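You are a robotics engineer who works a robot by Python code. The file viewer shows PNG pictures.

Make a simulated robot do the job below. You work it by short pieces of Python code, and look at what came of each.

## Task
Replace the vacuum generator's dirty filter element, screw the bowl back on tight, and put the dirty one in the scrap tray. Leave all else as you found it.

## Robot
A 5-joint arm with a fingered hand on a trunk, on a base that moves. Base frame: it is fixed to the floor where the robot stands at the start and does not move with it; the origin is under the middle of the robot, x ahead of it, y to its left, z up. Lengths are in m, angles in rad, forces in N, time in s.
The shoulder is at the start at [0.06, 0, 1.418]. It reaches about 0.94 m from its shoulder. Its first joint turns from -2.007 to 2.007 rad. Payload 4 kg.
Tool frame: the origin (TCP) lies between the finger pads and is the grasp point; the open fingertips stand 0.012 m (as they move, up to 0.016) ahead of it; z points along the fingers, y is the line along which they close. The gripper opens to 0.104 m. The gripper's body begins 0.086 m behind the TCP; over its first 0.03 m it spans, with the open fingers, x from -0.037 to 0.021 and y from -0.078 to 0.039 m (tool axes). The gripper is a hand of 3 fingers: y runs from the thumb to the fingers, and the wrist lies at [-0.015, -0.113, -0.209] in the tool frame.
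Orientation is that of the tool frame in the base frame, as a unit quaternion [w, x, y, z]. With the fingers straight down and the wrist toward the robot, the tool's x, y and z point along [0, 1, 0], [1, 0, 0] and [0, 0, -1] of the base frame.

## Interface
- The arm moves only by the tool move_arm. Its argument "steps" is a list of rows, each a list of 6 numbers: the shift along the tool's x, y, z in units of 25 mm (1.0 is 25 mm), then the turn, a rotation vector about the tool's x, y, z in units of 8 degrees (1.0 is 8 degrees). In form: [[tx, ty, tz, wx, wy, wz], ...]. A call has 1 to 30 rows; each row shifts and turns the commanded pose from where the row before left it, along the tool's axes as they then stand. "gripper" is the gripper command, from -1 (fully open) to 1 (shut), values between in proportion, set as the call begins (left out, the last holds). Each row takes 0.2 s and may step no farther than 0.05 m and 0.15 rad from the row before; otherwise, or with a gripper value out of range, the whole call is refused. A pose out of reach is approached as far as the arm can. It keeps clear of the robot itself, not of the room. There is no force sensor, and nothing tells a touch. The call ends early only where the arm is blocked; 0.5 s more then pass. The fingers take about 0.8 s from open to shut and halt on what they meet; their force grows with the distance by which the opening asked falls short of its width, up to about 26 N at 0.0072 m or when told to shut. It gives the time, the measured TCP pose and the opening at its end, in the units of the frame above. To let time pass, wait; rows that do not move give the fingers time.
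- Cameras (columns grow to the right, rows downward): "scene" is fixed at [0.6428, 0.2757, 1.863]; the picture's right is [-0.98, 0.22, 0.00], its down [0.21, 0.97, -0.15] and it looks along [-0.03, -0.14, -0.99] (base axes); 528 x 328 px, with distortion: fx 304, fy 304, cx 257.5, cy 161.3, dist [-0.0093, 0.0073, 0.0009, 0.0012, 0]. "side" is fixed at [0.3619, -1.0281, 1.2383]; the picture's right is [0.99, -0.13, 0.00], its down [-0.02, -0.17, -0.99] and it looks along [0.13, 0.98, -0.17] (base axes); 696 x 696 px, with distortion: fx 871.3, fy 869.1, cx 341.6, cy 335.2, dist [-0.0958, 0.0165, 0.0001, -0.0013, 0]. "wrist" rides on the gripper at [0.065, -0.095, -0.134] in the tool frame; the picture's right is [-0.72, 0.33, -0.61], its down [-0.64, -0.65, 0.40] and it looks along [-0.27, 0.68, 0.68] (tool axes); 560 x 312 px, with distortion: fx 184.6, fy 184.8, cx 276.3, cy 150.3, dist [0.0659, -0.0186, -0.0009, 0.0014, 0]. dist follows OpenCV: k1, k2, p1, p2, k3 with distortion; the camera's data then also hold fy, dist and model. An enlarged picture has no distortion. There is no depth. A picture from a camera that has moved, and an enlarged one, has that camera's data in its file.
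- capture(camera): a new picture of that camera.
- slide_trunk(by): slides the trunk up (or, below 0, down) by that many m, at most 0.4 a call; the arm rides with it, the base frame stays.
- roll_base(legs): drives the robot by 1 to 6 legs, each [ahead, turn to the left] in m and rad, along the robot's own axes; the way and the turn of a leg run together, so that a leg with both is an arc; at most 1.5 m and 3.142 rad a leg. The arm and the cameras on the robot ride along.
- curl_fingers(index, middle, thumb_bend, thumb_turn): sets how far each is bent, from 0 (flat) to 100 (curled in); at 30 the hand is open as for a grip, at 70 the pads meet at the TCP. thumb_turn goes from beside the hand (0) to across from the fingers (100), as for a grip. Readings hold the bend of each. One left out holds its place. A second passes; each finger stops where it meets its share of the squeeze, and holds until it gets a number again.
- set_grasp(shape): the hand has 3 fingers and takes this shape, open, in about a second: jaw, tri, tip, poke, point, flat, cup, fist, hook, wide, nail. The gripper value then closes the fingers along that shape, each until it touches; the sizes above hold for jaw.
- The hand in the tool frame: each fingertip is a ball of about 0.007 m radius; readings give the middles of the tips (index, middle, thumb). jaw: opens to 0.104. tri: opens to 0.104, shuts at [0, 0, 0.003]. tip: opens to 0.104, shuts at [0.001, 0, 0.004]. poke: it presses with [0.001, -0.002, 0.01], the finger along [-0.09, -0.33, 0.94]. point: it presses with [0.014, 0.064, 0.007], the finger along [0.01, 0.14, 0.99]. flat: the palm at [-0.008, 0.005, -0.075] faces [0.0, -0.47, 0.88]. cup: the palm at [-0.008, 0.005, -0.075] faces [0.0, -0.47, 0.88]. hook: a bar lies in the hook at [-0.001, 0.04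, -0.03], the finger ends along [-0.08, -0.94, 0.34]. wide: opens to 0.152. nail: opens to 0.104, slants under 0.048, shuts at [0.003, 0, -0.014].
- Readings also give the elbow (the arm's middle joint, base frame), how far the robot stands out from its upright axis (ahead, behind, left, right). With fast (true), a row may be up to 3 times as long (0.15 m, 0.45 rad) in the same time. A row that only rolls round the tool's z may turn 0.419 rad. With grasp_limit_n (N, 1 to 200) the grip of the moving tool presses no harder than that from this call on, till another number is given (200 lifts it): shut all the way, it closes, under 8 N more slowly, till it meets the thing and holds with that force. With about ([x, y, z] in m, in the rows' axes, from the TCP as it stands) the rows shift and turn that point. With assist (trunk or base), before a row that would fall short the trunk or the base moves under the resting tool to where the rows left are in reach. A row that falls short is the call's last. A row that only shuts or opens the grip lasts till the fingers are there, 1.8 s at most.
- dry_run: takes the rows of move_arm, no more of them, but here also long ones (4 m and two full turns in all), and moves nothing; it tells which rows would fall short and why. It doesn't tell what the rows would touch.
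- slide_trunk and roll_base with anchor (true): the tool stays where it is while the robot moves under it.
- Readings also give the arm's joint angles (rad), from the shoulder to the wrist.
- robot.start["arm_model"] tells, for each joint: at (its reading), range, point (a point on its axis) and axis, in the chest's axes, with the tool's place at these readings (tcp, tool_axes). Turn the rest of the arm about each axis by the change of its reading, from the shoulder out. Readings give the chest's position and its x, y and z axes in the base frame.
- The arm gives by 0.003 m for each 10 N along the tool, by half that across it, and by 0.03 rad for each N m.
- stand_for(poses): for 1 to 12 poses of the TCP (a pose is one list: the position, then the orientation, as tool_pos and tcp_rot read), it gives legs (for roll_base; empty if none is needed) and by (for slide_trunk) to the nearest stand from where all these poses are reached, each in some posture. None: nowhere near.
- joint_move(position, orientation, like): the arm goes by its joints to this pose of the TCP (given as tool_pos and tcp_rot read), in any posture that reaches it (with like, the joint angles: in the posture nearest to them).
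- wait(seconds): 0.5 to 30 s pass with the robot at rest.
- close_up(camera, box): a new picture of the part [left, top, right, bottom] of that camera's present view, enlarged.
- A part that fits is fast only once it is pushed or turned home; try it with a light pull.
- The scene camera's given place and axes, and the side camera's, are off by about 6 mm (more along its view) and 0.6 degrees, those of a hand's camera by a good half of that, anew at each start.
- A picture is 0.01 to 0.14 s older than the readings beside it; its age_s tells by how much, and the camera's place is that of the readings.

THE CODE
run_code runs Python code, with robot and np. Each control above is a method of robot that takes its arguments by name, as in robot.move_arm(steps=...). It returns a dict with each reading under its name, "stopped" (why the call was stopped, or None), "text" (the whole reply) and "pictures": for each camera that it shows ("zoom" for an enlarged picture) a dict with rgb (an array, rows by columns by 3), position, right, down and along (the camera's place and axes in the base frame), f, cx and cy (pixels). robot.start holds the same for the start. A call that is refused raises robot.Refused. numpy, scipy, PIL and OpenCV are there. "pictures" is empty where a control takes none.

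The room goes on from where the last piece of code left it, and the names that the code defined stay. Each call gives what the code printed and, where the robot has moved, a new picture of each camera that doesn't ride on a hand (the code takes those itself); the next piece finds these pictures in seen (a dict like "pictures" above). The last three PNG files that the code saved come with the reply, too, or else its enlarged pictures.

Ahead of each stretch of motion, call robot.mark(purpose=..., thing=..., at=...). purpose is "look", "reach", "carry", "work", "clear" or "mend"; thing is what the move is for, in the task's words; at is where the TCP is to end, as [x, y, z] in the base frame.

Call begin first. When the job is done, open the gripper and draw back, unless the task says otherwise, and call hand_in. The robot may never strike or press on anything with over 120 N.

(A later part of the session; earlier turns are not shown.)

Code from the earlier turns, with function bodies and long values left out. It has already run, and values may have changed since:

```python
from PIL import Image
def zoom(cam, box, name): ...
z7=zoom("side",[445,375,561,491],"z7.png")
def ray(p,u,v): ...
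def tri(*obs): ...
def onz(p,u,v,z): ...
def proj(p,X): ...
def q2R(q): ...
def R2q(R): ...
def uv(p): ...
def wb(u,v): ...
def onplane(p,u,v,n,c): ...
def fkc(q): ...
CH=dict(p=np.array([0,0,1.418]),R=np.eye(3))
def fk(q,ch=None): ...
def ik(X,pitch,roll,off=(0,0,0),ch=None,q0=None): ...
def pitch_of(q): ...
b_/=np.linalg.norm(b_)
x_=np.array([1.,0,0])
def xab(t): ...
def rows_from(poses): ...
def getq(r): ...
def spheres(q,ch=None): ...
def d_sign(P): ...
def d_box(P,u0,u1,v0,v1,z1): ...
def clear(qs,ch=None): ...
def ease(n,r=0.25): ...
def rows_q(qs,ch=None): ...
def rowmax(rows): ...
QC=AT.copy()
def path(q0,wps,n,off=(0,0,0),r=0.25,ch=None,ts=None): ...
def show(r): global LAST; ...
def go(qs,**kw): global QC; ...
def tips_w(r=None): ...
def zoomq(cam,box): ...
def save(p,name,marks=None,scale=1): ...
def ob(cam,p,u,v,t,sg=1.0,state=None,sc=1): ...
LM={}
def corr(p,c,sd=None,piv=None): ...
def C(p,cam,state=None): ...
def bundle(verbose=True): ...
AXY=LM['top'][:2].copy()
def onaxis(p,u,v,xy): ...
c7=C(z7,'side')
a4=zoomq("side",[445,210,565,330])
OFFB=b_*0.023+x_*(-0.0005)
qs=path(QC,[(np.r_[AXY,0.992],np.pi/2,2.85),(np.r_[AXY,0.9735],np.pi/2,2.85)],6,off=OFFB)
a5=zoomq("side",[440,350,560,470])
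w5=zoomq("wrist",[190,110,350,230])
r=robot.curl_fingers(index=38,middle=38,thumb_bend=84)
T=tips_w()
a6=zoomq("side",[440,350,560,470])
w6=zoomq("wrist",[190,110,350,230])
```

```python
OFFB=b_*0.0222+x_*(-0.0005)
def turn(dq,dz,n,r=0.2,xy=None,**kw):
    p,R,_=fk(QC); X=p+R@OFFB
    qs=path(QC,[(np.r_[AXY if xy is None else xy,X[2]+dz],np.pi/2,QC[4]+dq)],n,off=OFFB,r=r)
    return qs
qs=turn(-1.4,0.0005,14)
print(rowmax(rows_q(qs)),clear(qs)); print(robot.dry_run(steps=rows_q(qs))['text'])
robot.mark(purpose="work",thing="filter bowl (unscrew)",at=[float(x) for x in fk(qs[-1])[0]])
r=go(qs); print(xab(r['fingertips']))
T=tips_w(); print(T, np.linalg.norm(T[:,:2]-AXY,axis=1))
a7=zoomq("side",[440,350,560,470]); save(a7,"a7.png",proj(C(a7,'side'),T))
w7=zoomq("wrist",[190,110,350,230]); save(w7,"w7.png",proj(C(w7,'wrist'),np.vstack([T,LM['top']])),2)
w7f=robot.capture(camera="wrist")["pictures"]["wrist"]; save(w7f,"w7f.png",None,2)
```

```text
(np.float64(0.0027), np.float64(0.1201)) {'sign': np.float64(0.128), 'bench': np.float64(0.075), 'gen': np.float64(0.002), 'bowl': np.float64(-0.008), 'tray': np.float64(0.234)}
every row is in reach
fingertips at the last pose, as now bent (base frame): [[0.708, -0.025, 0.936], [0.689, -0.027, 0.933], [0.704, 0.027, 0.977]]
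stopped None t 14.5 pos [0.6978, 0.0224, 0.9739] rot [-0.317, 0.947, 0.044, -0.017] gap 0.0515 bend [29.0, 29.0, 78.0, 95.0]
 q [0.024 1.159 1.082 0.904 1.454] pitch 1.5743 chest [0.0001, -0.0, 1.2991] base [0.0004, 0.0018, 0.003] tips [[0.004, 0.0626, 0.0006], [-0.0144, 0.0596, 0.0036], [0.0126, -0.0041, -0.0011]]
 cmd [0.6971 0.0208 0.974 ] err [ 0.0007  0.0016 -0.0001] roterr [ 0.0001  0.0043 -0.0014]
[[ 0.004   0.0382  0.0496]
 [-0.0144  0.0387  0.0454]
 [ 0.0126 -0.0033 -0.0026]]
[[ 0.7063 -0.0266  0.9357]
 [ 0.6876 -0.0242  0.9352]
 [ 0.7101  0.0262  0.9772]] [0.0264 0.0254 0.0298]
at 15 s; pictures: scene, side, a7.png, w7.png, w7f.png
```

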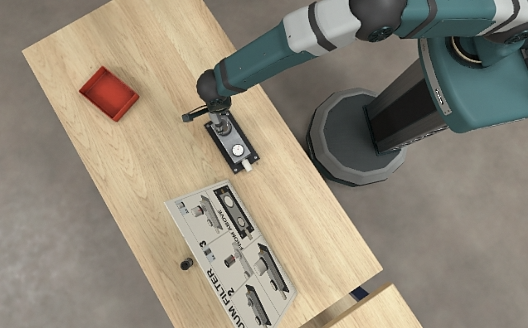

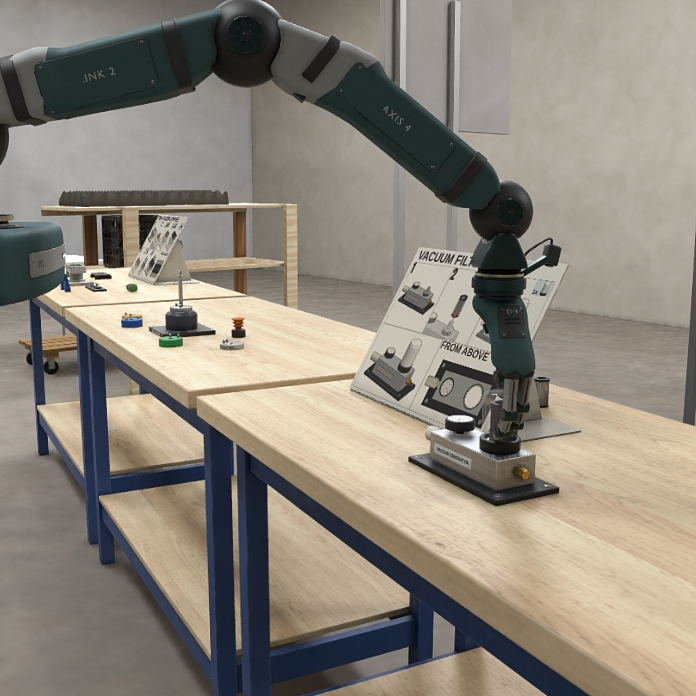

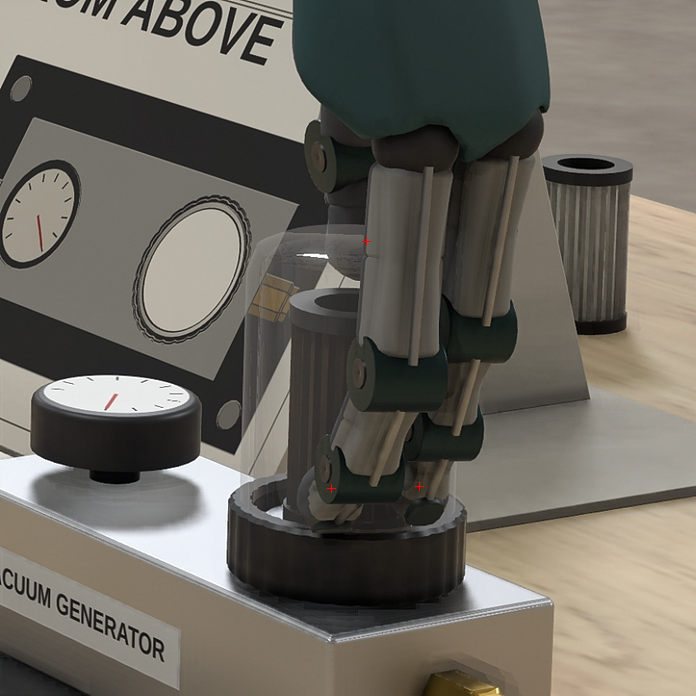

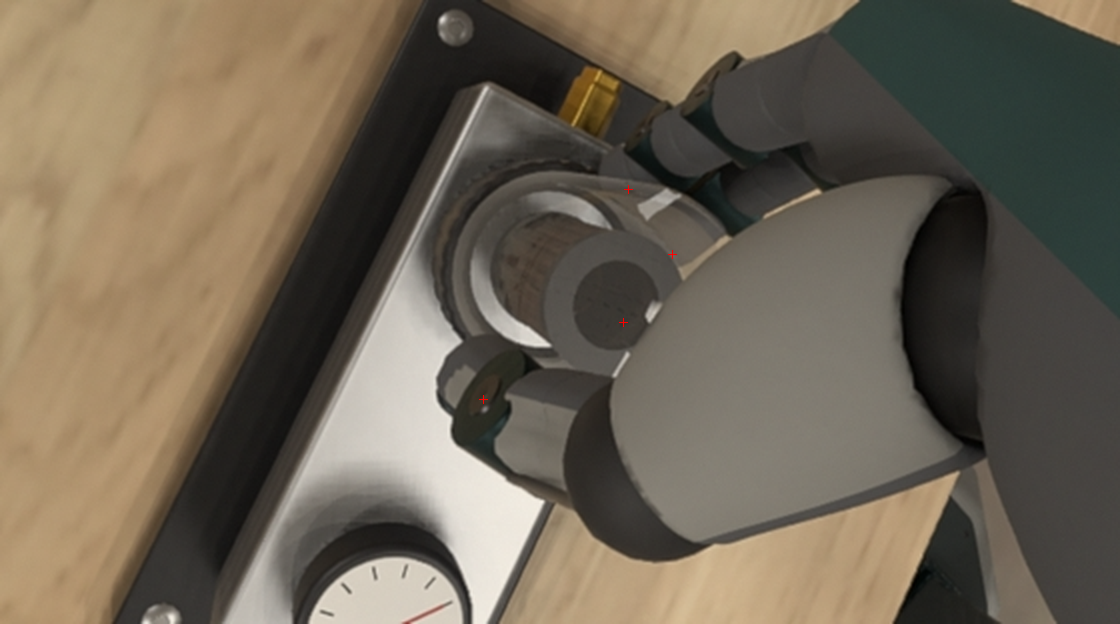

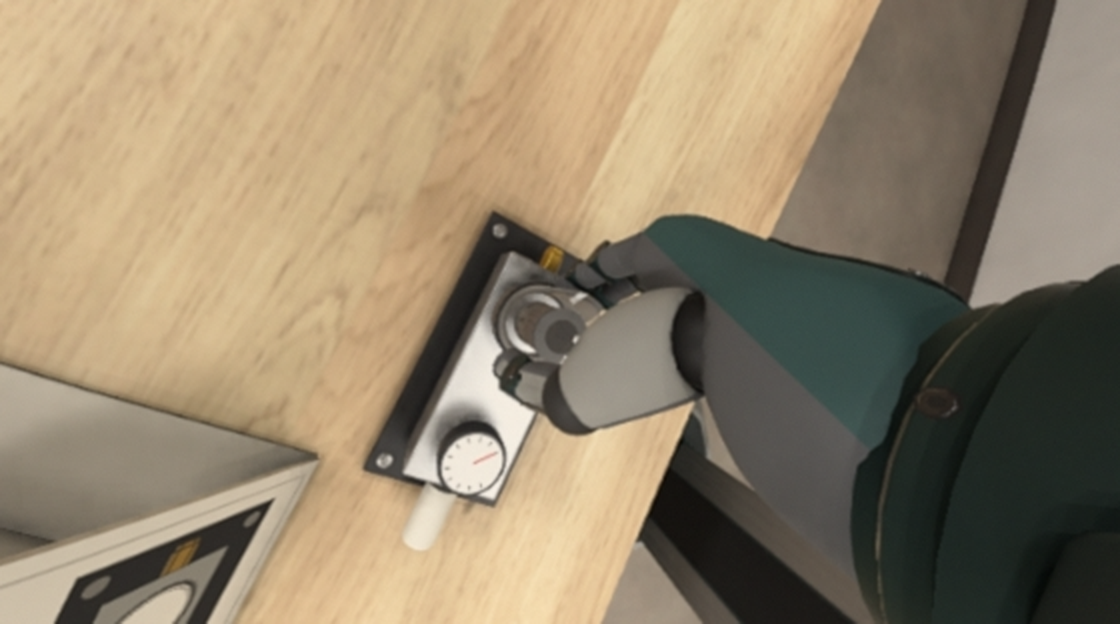

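```python
def crop(p,box,s=3): 
    im=Image.fromarray(p['rgb']).crop(box); return im.resize((im.width*s,im.height*s),Image.LANCZOS)
def gam(im,g=0.55): return Image.fromarray((255*(np.asarray(im)/255.)**g).astype(np.uint8))
def stack(ims,name,vert=True):
    if vert:
        o=Image.new('RGB',(max(i.width for i in ims),sum(i.height for i in ims)));y=0
        for i in ims: o.paste(i,(0,y)); y+=i.height
    else:
        o=Image.new('RGB',(sum(i.width for i in ims),max(i.height for i in ims)));x=0
        for i in ims: o.paste(i,(x,0)); x+=i.width
    o.save(name)
stack([gam(crop(p,(210,490,490,625),3)) for p in (a5,a6,a7)],"cmp.png")
```

```text
at 15 s; pictures: cmp.png
```

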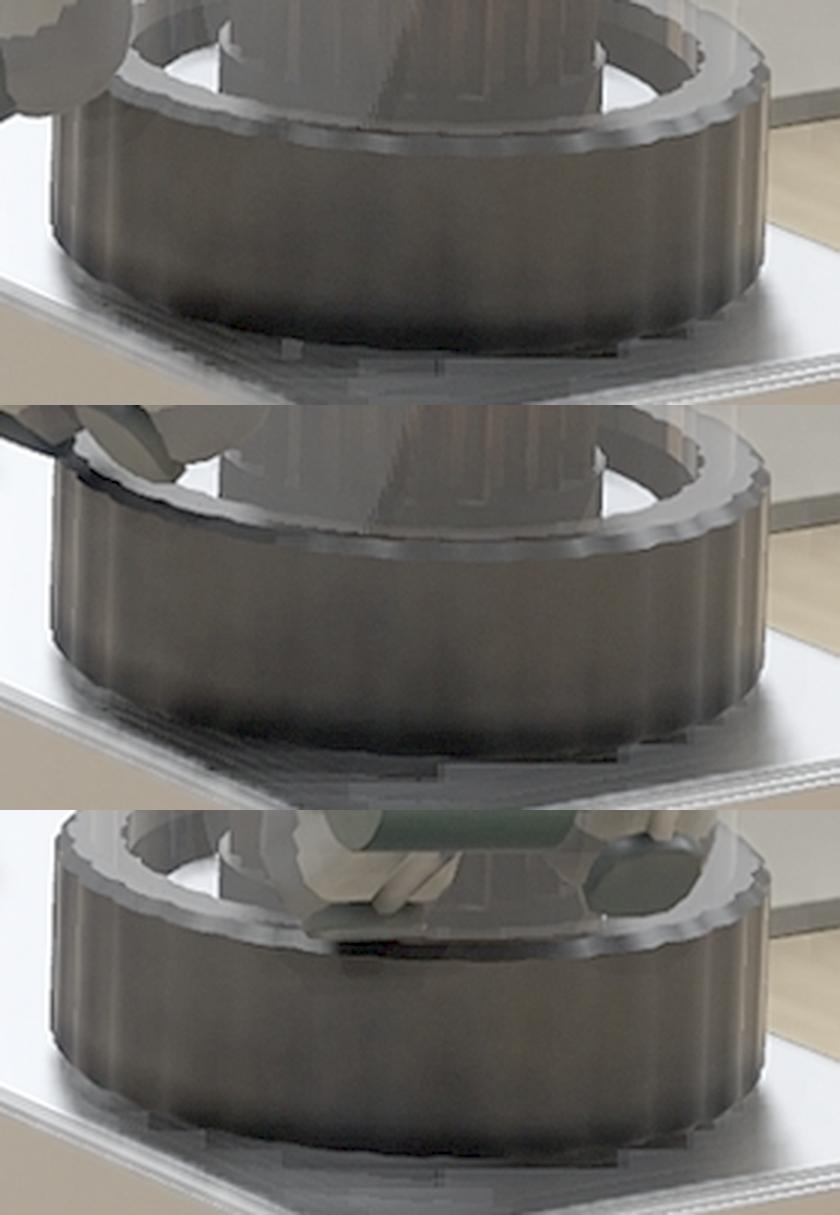

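```python
from scipy.ndimage import gaussian_filter, map_coordinates
def gray(p): return p['rgb'].astype(float).mean(2)
def shift(pa,pb,box,rng=40,dx=False):
    A=gaussian_filter(gray(pa),0.8);B=gaussian_filter(gray(pb),0.8)
    ys,xs=np.mgrid[box[1]:box[3],box[0]:box[2]]
    a=np.gradient(A,axis=0)[ys,xs]; Bg=np.gradient(B,axis=0); best=[]
    for s in np.arange(-rng,rng,0.1):
        b=map_coordinates(Bg,[ys+s,xs],order=1); best.append((np.corrcoef(a.ravel(),b.ravel())[0,1],s))
    return np.round(max(best),2)
for nm,box in dict(colR=(440,522,462,540),colBotR=(435,570,460,597),colBotL=(230,565,250,592),bowltop=(262,228,290,250),body=(480,570,540,620),inner=(418,500,440,520)).items():
    print(nm,shift(a5,a6,box,8),shift(a5,a7,box,8))
d=np.abs(a7['rgb'].astype(int)-a5['rgb'].astype(int)).sum(2); Image.fromarray(np.clip(d*3,0,255).astype(np.uint8)).save('diff.png')
stack([gam(crop(p,(230,215,400,300),5),0.9) for p in (a5,a7)],"cmp.png")
```

```text
colR [ 1.  -0.1] [ 0.95 -1.6 ]
colBotR [ 0.99 -0.1 ] [ 0.81 -0.8 ]
colBotL [0.98 0.1 ] [ 0.84 -1.2 ]
bowltop [ 0.99 -0.  ] [ 0.94 -1.4 ]
body [ 1. -0.] [ 1. -0.]
inner [ 1. -0.] [0.25 1.9 ]
at 15 s; pictures: diff.png, cmp.png
```

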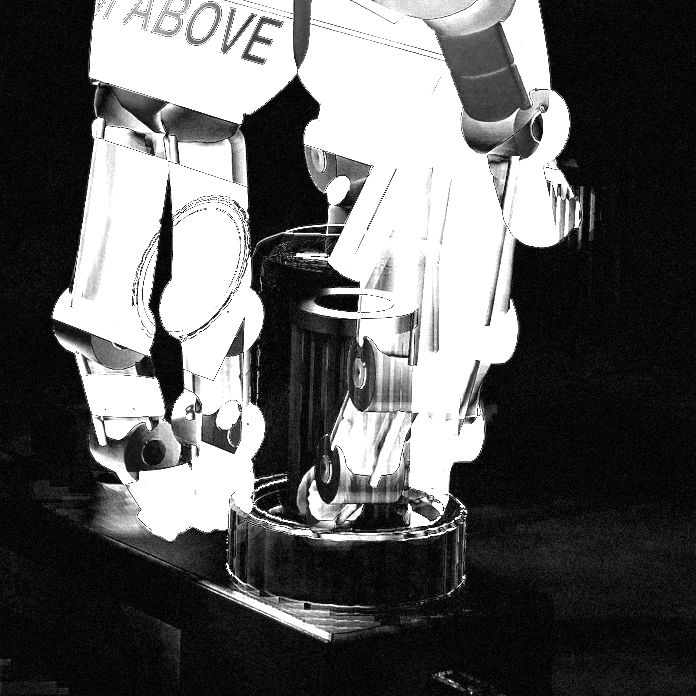

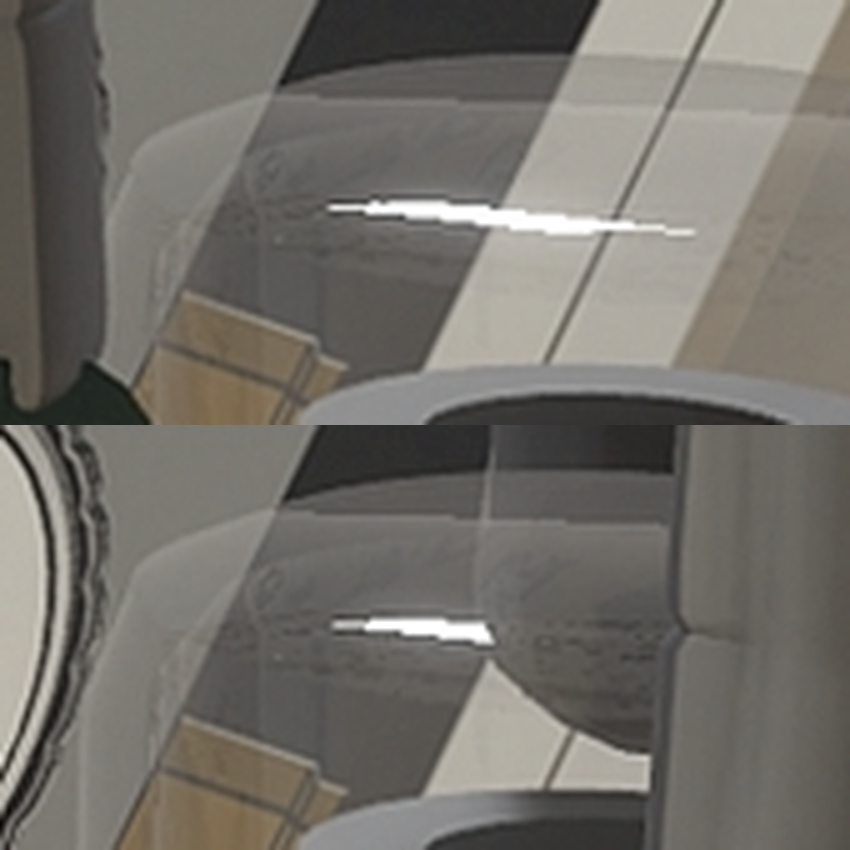

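```python
SB=[440,350,560,470]
def check(tag,ref=None,wrist=True):
    T=tips_w(); print('xab',xab(LAST['fingertips']).round(4).tolist()); print('tip z',T[:,2],'rad',np.linalg.norm(T[:,:2]-AXY,axis=1))
    a=zoomq("side",SB); save(a,"a.png")
    PICS[tag]=a
    if wrist:
        w=zoomq("wrist",[190,110,350,230]); save(w,"w.png",None,2); PICS[tag+'w']=w; PICS[tag+'r']=LAST
        PICS[tag+'f']=robot.capture(camera="wrist")["pictures"]["wrist"]
    for nm,box in dict(colTR=(440,522,462,540),colTL=(230,512,250,530),colTM=(330,533,380,548),colBotR=(435,570,460,597),colBotL=(230,565,250,592),bowltopL=(262,228,290,250),bowltopR=(420,232,455,255)).items():
        print(nm,shift(a5,a,box,45),end='; ')
    print()
    return a
PICS={}
qs=turn(-2.15,0.0006,18,r=0.15)
print(rowmax(rows_q(qs)),clear(qs)); print(robot.dry_run(steps=rows_q(qs))['text'])
robot.mark(purpose="work",thing="filter bowl (unscrew)",at=[float(x) for x in fk(qs[-1])[0]])
r=go(qs); check('u2'); save(PICS['u2f'],'wf.png',None,2)
```

```text
(np.float64(0.0032), np.float64(0.1429)) {'sign': np.float64(0.132), 'bench': np.float64(0.075), 'gen': np.float64(0.002), 'bowl': np.float64(-0.008), 'tray': np.float64(0.214)}
every row is in reach
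fingertips at the last pose, as now bent (base frame): [[0.716, 0.02, 0.936], [0.725, 0.003, 0.935], [0.671, -0.007, 0.977]]
stopped None t 18.4 pos [0.6836, -0.0147, 0.9735] rot [-0.126, 0.405, 0.86, -0.283] gap 0.0509 bend [29.0, 29.0, 78.0, 96.0]
 q [ 0.005  1.258  0.874  0.99  -0.696] pitch 1.5513 chest [-0.0002, 0.0, 1.2986] base [0.0004, 0.0018, 0.003] tips [[0.0047, 0.0618, 0.001], [-0.0138, 0.0605, 0.0037], [0.0109, -0.0037, -0.0008]]
 cmd [ 0.6813 -0.0152  0.9746] err [ 0.0023  0.0005 -0.0011] roterr [ 0.0004 -0.0201  0.0011]
xab [[0.0047, 0.038, 0.0488], [-0.0138, 0.0394, 0.0461], [0.0109, -0.0029, -0.0025]]
tip z [0.9362 0.935  0.9762] rad [0.0294 0.0305 0.0249]
colTR [ 0.42 -4.1 ]; colTL [  0.35 -12.4 ]; colTM [ 0.87 -4.8 ]; colBotR [ 0.74 -4.7 ]; colBotL [ 0.71 -4.8 ]; bowltopL [ 0.41 -0.6 ]; bowltopR [ 0.85 -4.9 ];
at 18 s; pictures: scene, side, a.png, w.png, wf.png
```

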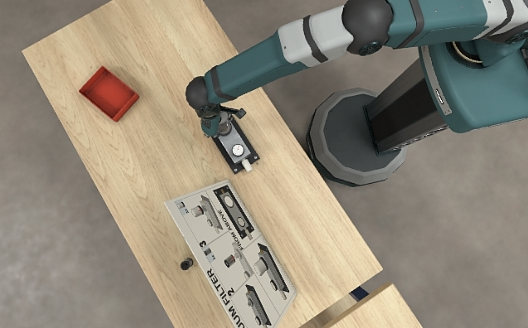

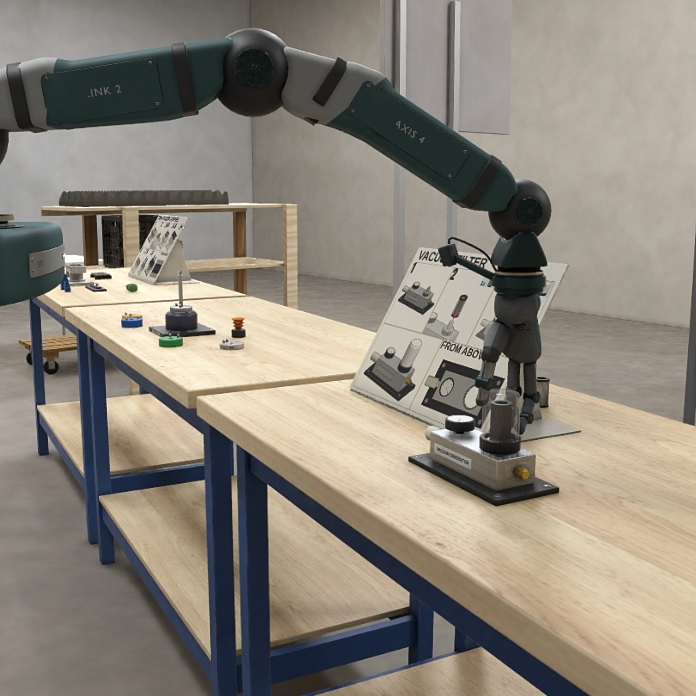

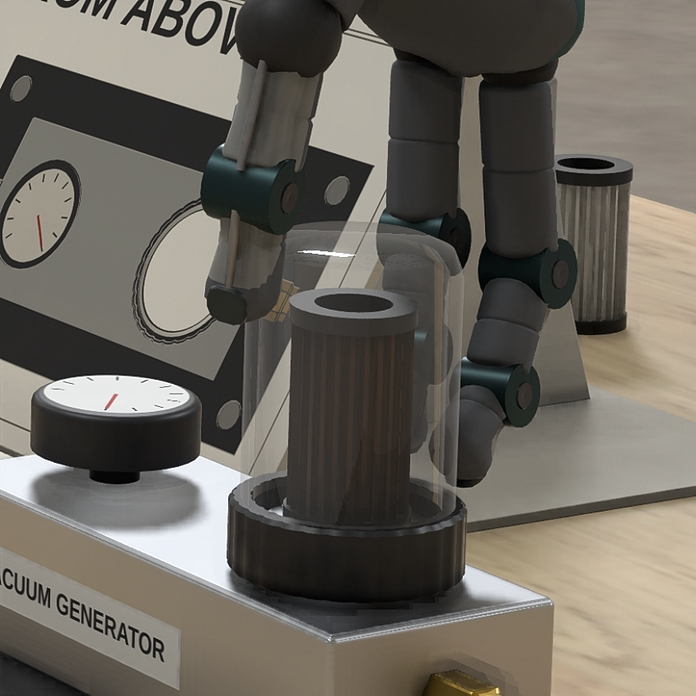

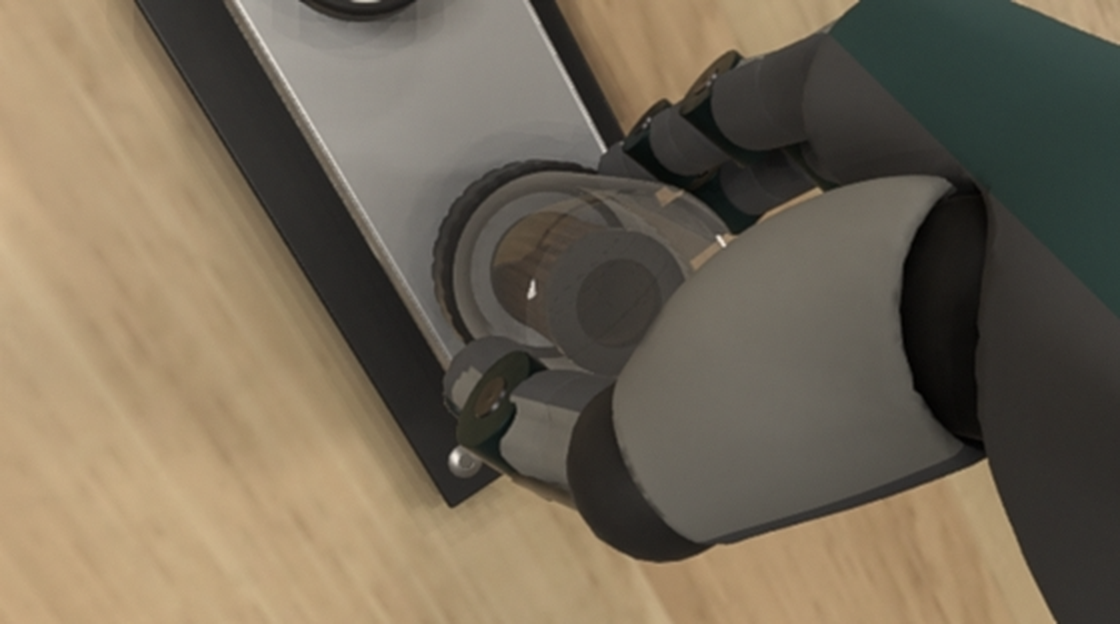

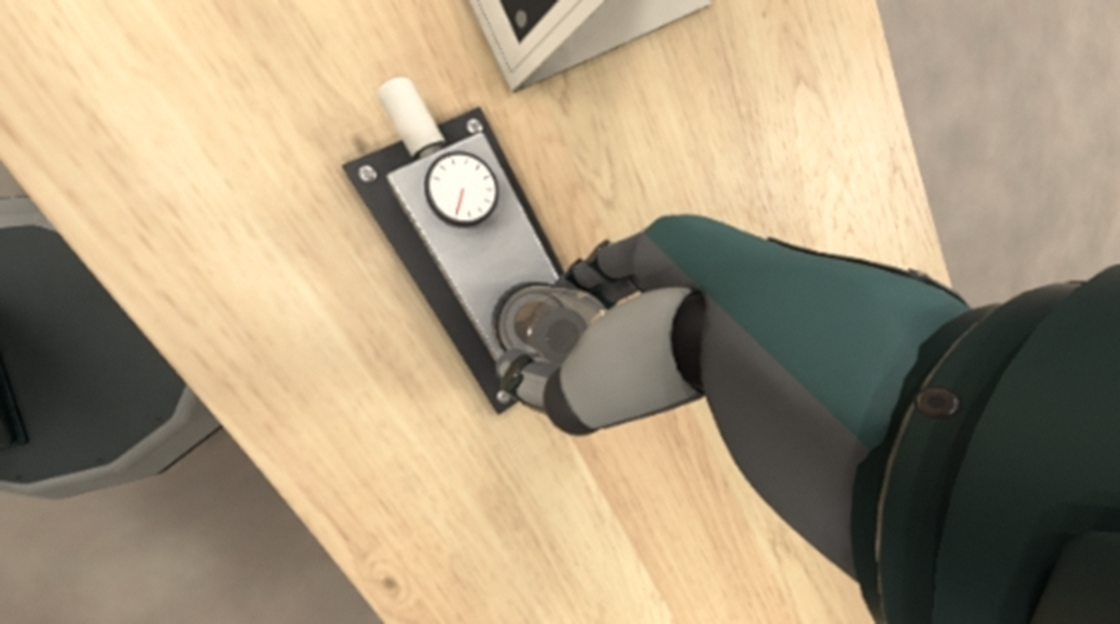

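```python
AXY=AXY+np.array([-0.0007,-0.001])
qs=turn(-2.15,0.0007,18,r=0.15)
print(rowmax(rows_q(qs)),clear(qs)); print(robot.dry_run(steps=rows_q(qs))['text'])
robot.mark(purpose="work",thing="filter bowl (unscrew)",at=[float(x) for x in fk(qs[-1])[0]])
r=go(qs); check('u3'); save(PICS['u3f'],'wf.png',None,2)
```

```text
(np.float64(0.0032), np.float64(0.1431)) {'sign': np.float64(0.126), 'bench': np.float64(0.076), 'gen': np.float64(0.003), 'bowl': np.float64(-0.011), 'tray': np.float64(0.22)}
every row is in reach
fingertips at the last pose, as now bent (base frame): [[0.67, 0.0, 0.937], [0.678, 0.017, 0.935], [0.719, -0.02, 0.978]]
stopped None t 22.2 pos [0.7209, -0.009, 0.9744] rot [0.187, -0.576, 0.756, -0.249] gap 0.0504 bend [30.0, 29.0, 78.0, 97.0]
 q [-0.024  1.173  1.047  0.932 -2.847] pitch 1.5813 chest [0.0003, 0.0003, 1.2977] base [0.0004, 0.0018, 0.003] tips [[0.004, 0.0615, 0.0006], [-0.0146, 0.0611, 0.0037], [0.0103, -0.0047, 0.0]]
 cmd [ 0.7193 -0.0087  0.9753] err [ 0.0016 -0.0003 -0.0009] roterr [-0.0007  0.0131 -0.0027]
xab [[0.004, 0.0375, 0.0488], [-0.0146, 0.0397, 0.0466], [0.0103, -0.0028, -0.0038]]
tip z [0.9375 0.9352 0.9772] rad [0.0257 0.0272 0.0296]
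colTR [ 0.83 -7.6 ]; colTL [  0.35 -14.6 ]; colTM [ 0.85 -7.9 ]; colBotR [ 0.79 -7.5 ]; colBotL [ 0.54 -7.6 ]; bowltopL [ 0.54 -7.5 ]; bowltopR [ 0.58 -8.3 ];
at 22 s; pictures: scene, side, a.png, w.png, wf.png
```

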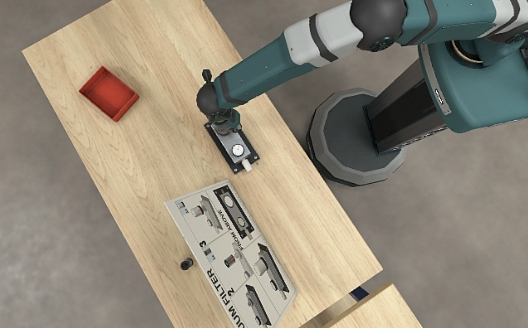

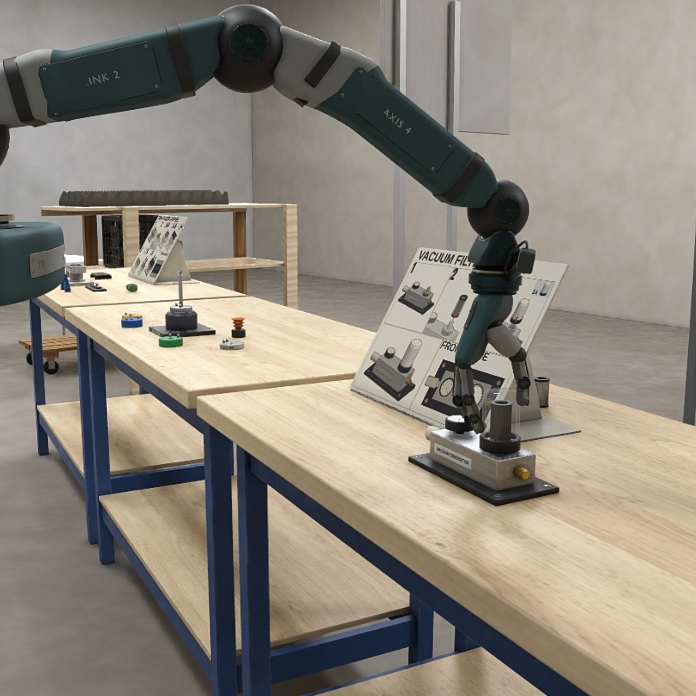

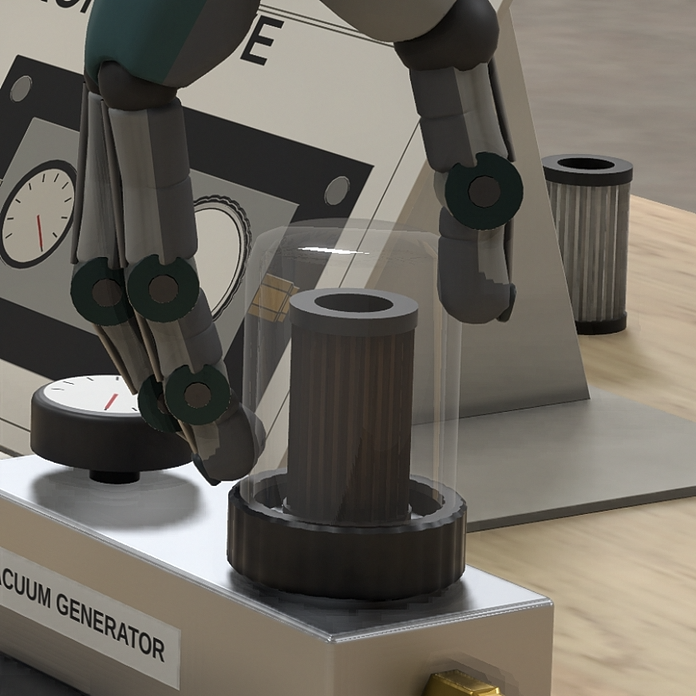

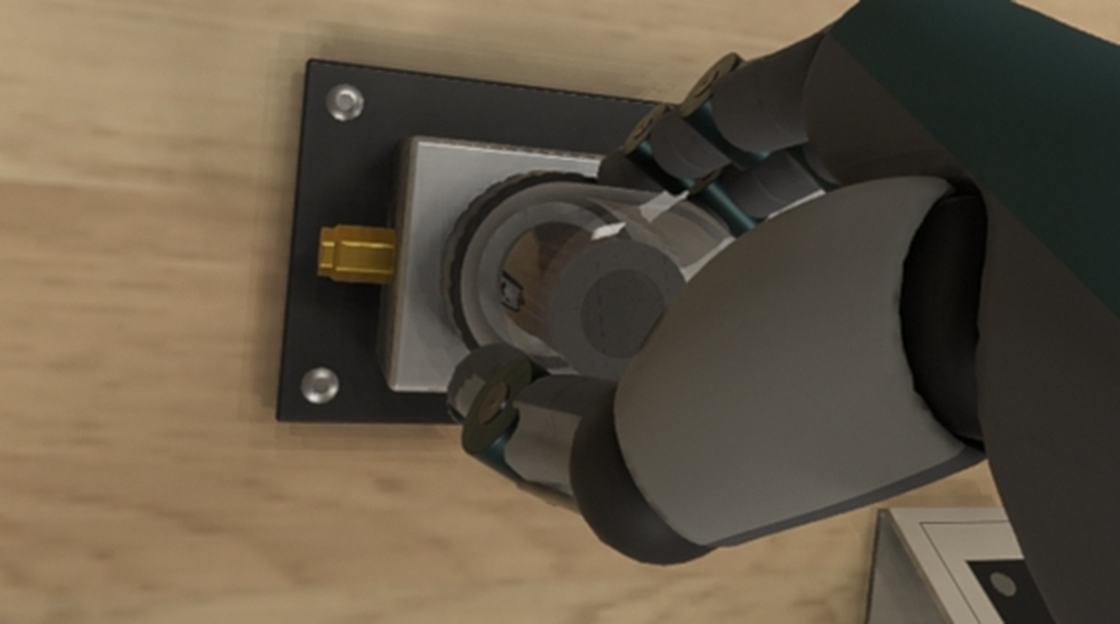

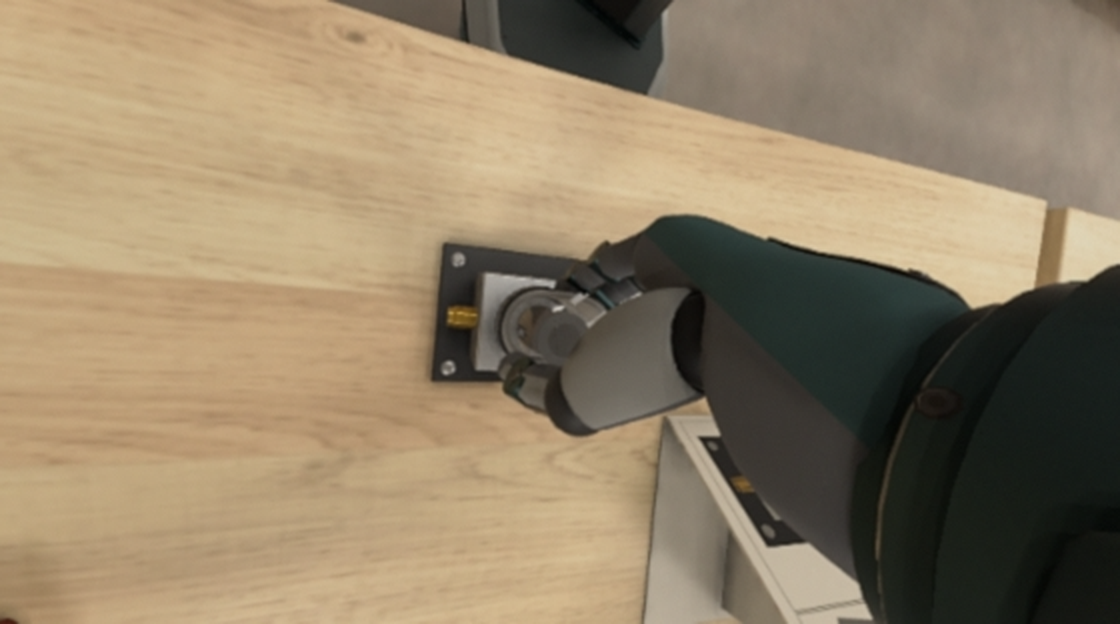

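```python
robot.mark(purpose="reach",thing="filter bowl (new grip for next stroke)",at=[0.719,0.005,0.976])
r=robot.curl_fingers(index=20,middle=20,thumb_bend=56); show(r); print(xab(r['fingertips']))
a=zoomq("side",SB); PICS['o1']=a; print(shift(a5,a,(330,533,380,548),30))
PICS['o1w']=zoomq("wrist",[190,110,350,230]); PICS['o1r']=LAST; save(PICS['o1w'],'w.png',None,2)
OFFB=b_*0.0215+x_*0.0015
qs=path(QC,[(np.r_[AXY,0.9757],np.pi/2,2.85)],26,off=OFFB,r=0.2)
print(rowmax(rows_q(qs)))
r=go(qs,fast=True,grasp_limit_n=12)
a=zoomq("side",SB); PICS['o2']=a; print(shift(a5,a,(330,533,380,548),30)); save(a,'a.png')
```

```text
stopped None t 23.4 pos [0.7193, -0.0081, 0.9752] rot [0.191, -0.574, 0.755, -0.252] gap 0.0849 bend [21.0, 20.0, 56.0, 99.0]
 q [-0.024  1.164  1.066  0.913 -2.848] pitch 1.5723 chest [-0.0009, 0.0011, 1.2993] base [0.0004, 0.0018, 0.003] tips [[0.0082, 0.0722, -0.004], [-0.0108, 0.0764, 0.0001], [0.0006, -0.0279, 0.0032]]
[[ 0.0082  0.0403  0.0601]
 [-0.0108  0.0461  0.061 ]
 [ 0.0006 -0.0142 -0.0242]]
[ 0.92 -8.  ]
(np.float64(0.0061), np.float64(0.2789))
stopped None t 28.9 pos [0.7172, 0.0079, 0.974] rot [-0.257, 0.766, -0.559, 0.188] gap 0.0846 bend [20.0, 20.0, 58.0, 99.0]
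 q [-0.016  1.133  1.134  0.874  2.85 ] pitch 1.5703 chest [-0.001, 0.0012, 1.2993] base [0.0004, 0.0018, 0.003] tips [[0.0067, 0.0714, -0.0028], [-0.0108, 0.0764, 0.0001], [0.0003, -0.0271, 0.0029]]
 cmd [0.718  0.0056 0.9757] err [-0.0008  0.0023 -0.0017] roterr [-0.     -0.0023  0.0029]
[ 0.9 -7.9]
at 29 s; pictures: scene, side, w.png, a.png
```

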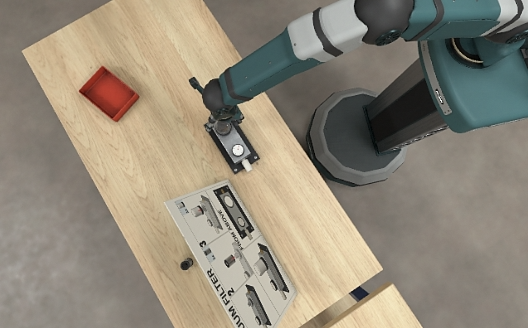

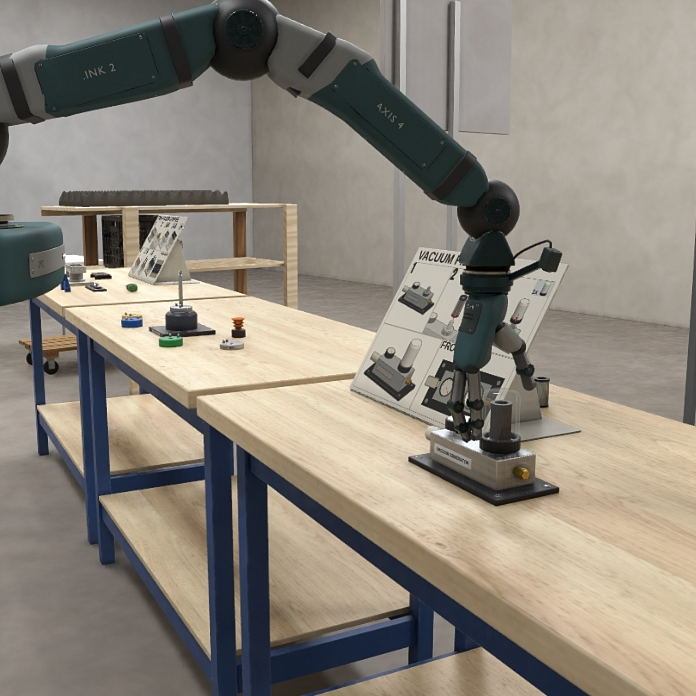

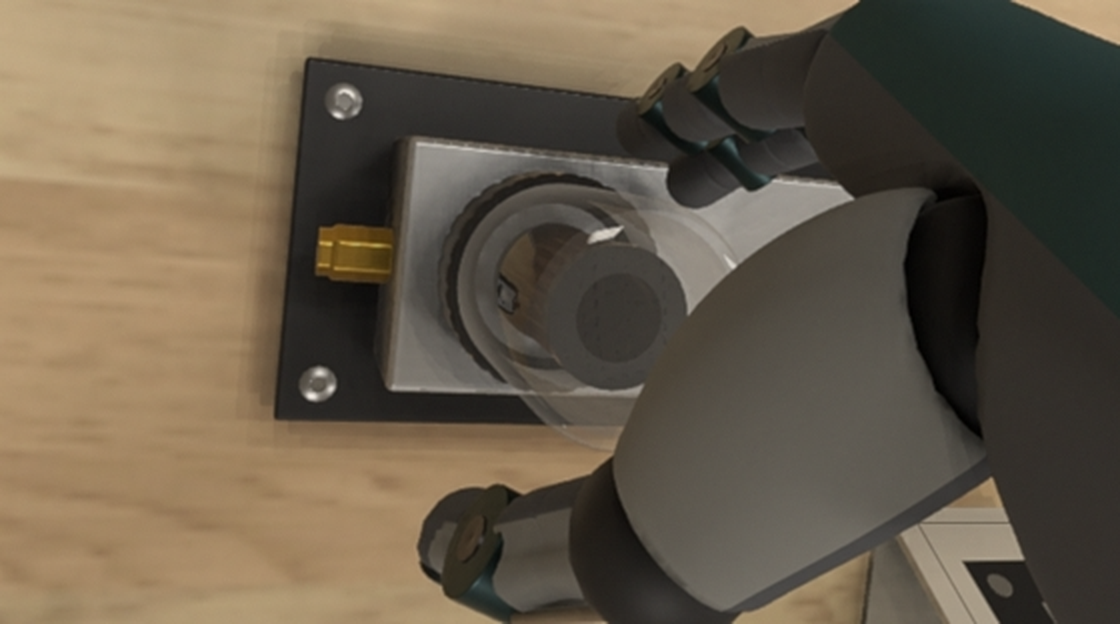

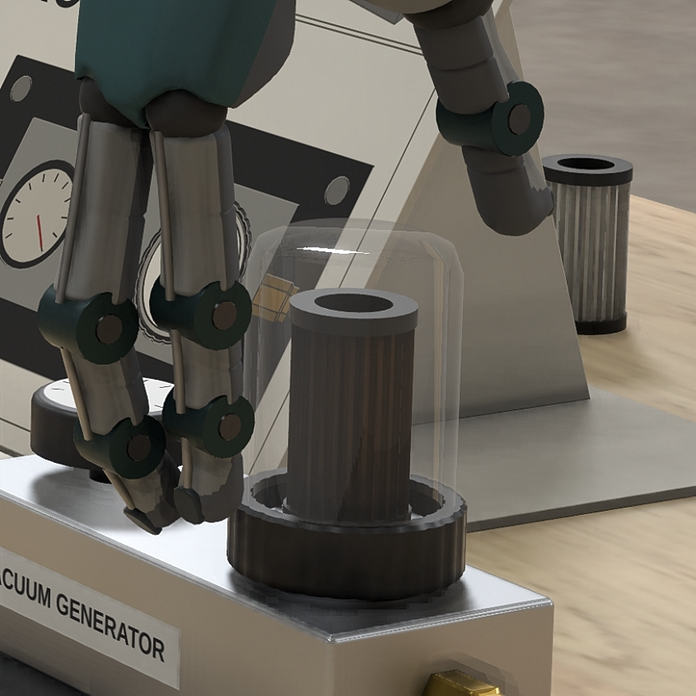

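```python
print(QC,getq(LAST))
r=robot.curl_fingers(index=36,middle=36,thumb_bend=82); show(r); print(xab(r['fingertips']))
qs=turn(-2.85,0.0009,24,r=0.12)
print(rowmax(rows_q(qs)))
robot.mark(purpose="work",thing="filter bowl (unscrew)",at=[float(x) for x in fk(qs[-1])[0]])
r=go(qs); check('u4')
```

```text
[-0.0153  1.1318  1.1307  0.879   2.85  ] [-0.016  1.133  1.134  0.874  2.85 ]
stopped None t 30.2 pos [0.7191, 0.0073, 0.9757] rot [-0.255, 0.767, -0.559, 0.186] gap 0.057 bend [28.0, 29.0, 62.0, 100.0]
 q [-0.017  1.136  1.124  0.883  2.848] pitch 1.5723 chest [-0.0004, 0.0015, 1.2993] base [0.0004, 0.0018, 0.003] tips [[0.0059, 0.0624, 0.0008], [-0.0114, 0.0602, 0.0051], [0.0037, -0.0094, 0.001]]
[[ 0.0059  0.0382  0.0494]
 [-0.0114  0.0403  0.045 ]
 [ 0.0037 -0.0049 -0.0081]]
(np.float64(0.0029), np.float64(0.1357))
stopped None t 35.3 pos [0.6758, -0.0037, 0.976] rot [-0.226, 0.683, 0.66, -0.218] gap 0.0554 bend [26.0, 29.0, 62.0, 99.0]
 q [0.03  1.234 0.916 0.983 0.005] pitch 1.5623 chest [-0.0007, 0.0013, 1.2993] base [0.0004, 0.0018, 0.003] tips [[0.0055, 0.064, 0.0004], [-0.0125, 0.0612, 0.0045], [0.0055, -0.0075, 0.0001]]
 cmd [ 0.6764 -0.0032  0.9766] err [-0.0006 -0.0005 -0.0006] roterr [ 0.0003 -0.0071 -0.0048]
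xab [[0.0055, 0.0388, 0.0509], [-0.0125, 0.0404, 0.0462], [0.0055, -0.0044, -0.0061]]
tip z [0.9375 0.9359 0.9804] rad [0.0292 0.0284 0.0284]
colTR [  0.62 -17.9 ]; colTL [  0.34 -11.3 ]; colTM [  0.77 -11.7 ]; colBotR [  0.58 -11.  ]; colBotL [  0.37 -12.  ]; bowltopL [  0.6 -11.3]; bowltopR [  0.98 -11.8 ];
at 35 s; pictures: scene, side, a.png, w.png
```

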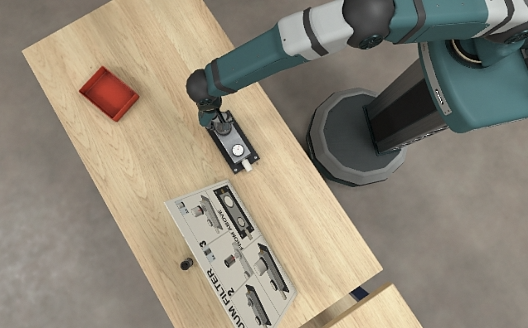

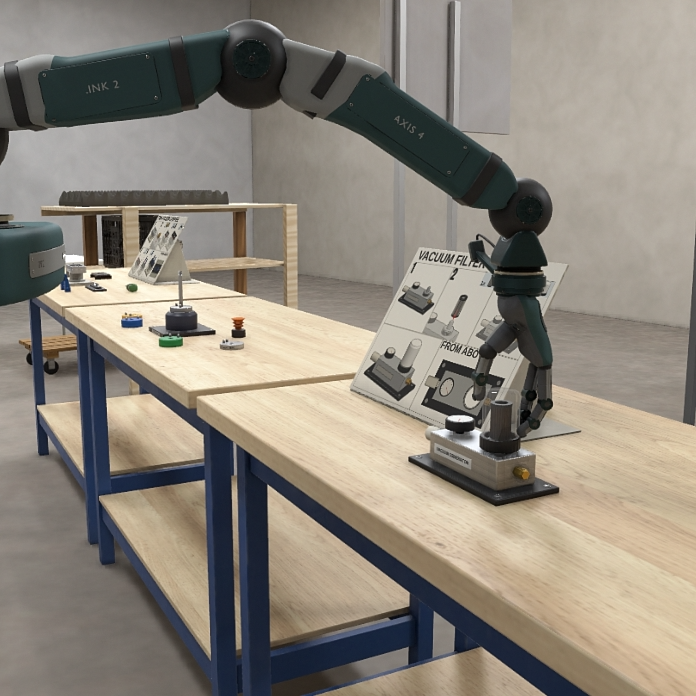

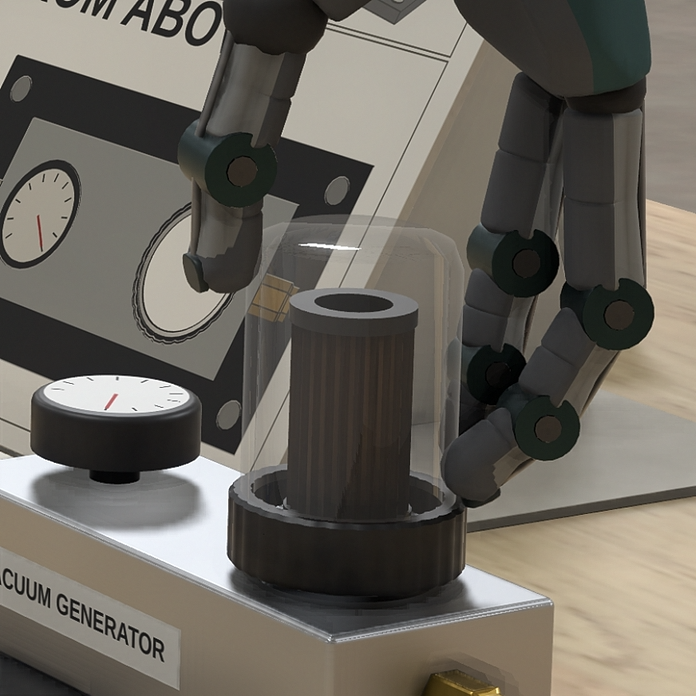

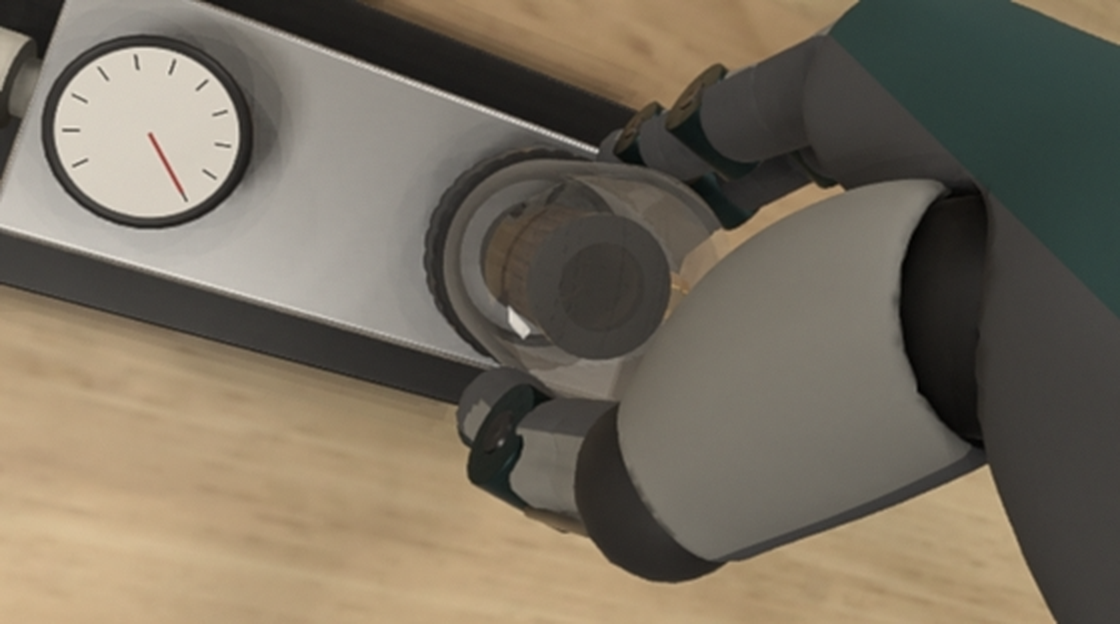

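```python
qs=turn(-1.4,0.0006,12,r=0.15)
print(rowmax(rows_q(qs)))
robot.mark(purpose="work",thing="filter bowl (unscrew)",at=[float(x) for x in fk(qs[-1])[0]])
r=go(qs); check('u5')
```

```text
(np.float64(0.003), np.float64(0.1416))
stopped None t 38.0 pos [0.6968, -0.0233, 0.9765] rot [-0.019, 0.079, 0.945, -0.316] gap 0.0557 bend [25.0, 28.0, 62.0, 100.0]
 q [-0.014  1.251  0.88   0.997 -1.396] pitch 1.5573 chest [-0.0004, 0.0013, 1.2993] base [0.0004, 0.0018, 0.003] tips [[0.0062, 0.0658, 0.0005], [-0.0132, 0.062, 0.0042], [0.0055, -0.0063, 0.0001]]
 cmd [ 0.6961 -0.0238  0.9772] err [ 0.0007  0.0005 -0.0007] roterr [-0.0008 -0.0141 -0.0046]
xab [[0.0062, 0.04, 0.0523], [-0.0132, 0.0407, 0.047], [0.0055, -0.0037, -0.0051]]
tip z [0.9365 0.9361 0.9801] rad [0.0316 0.0307 0.0262]
colTR [  0.79 -13.9 ]; colTL [  0.35 -20.7 ]; colTM [  0.83 -14.  ]; colBotR [  0.49 -13.  ]; colBotL [  0.45 -14.  ]; bowltopL [  0.7 -13.7]; bowltopR [  0.98 -13.8 ];
at 38 s; pictures: scene, side, a.png, w.png
```

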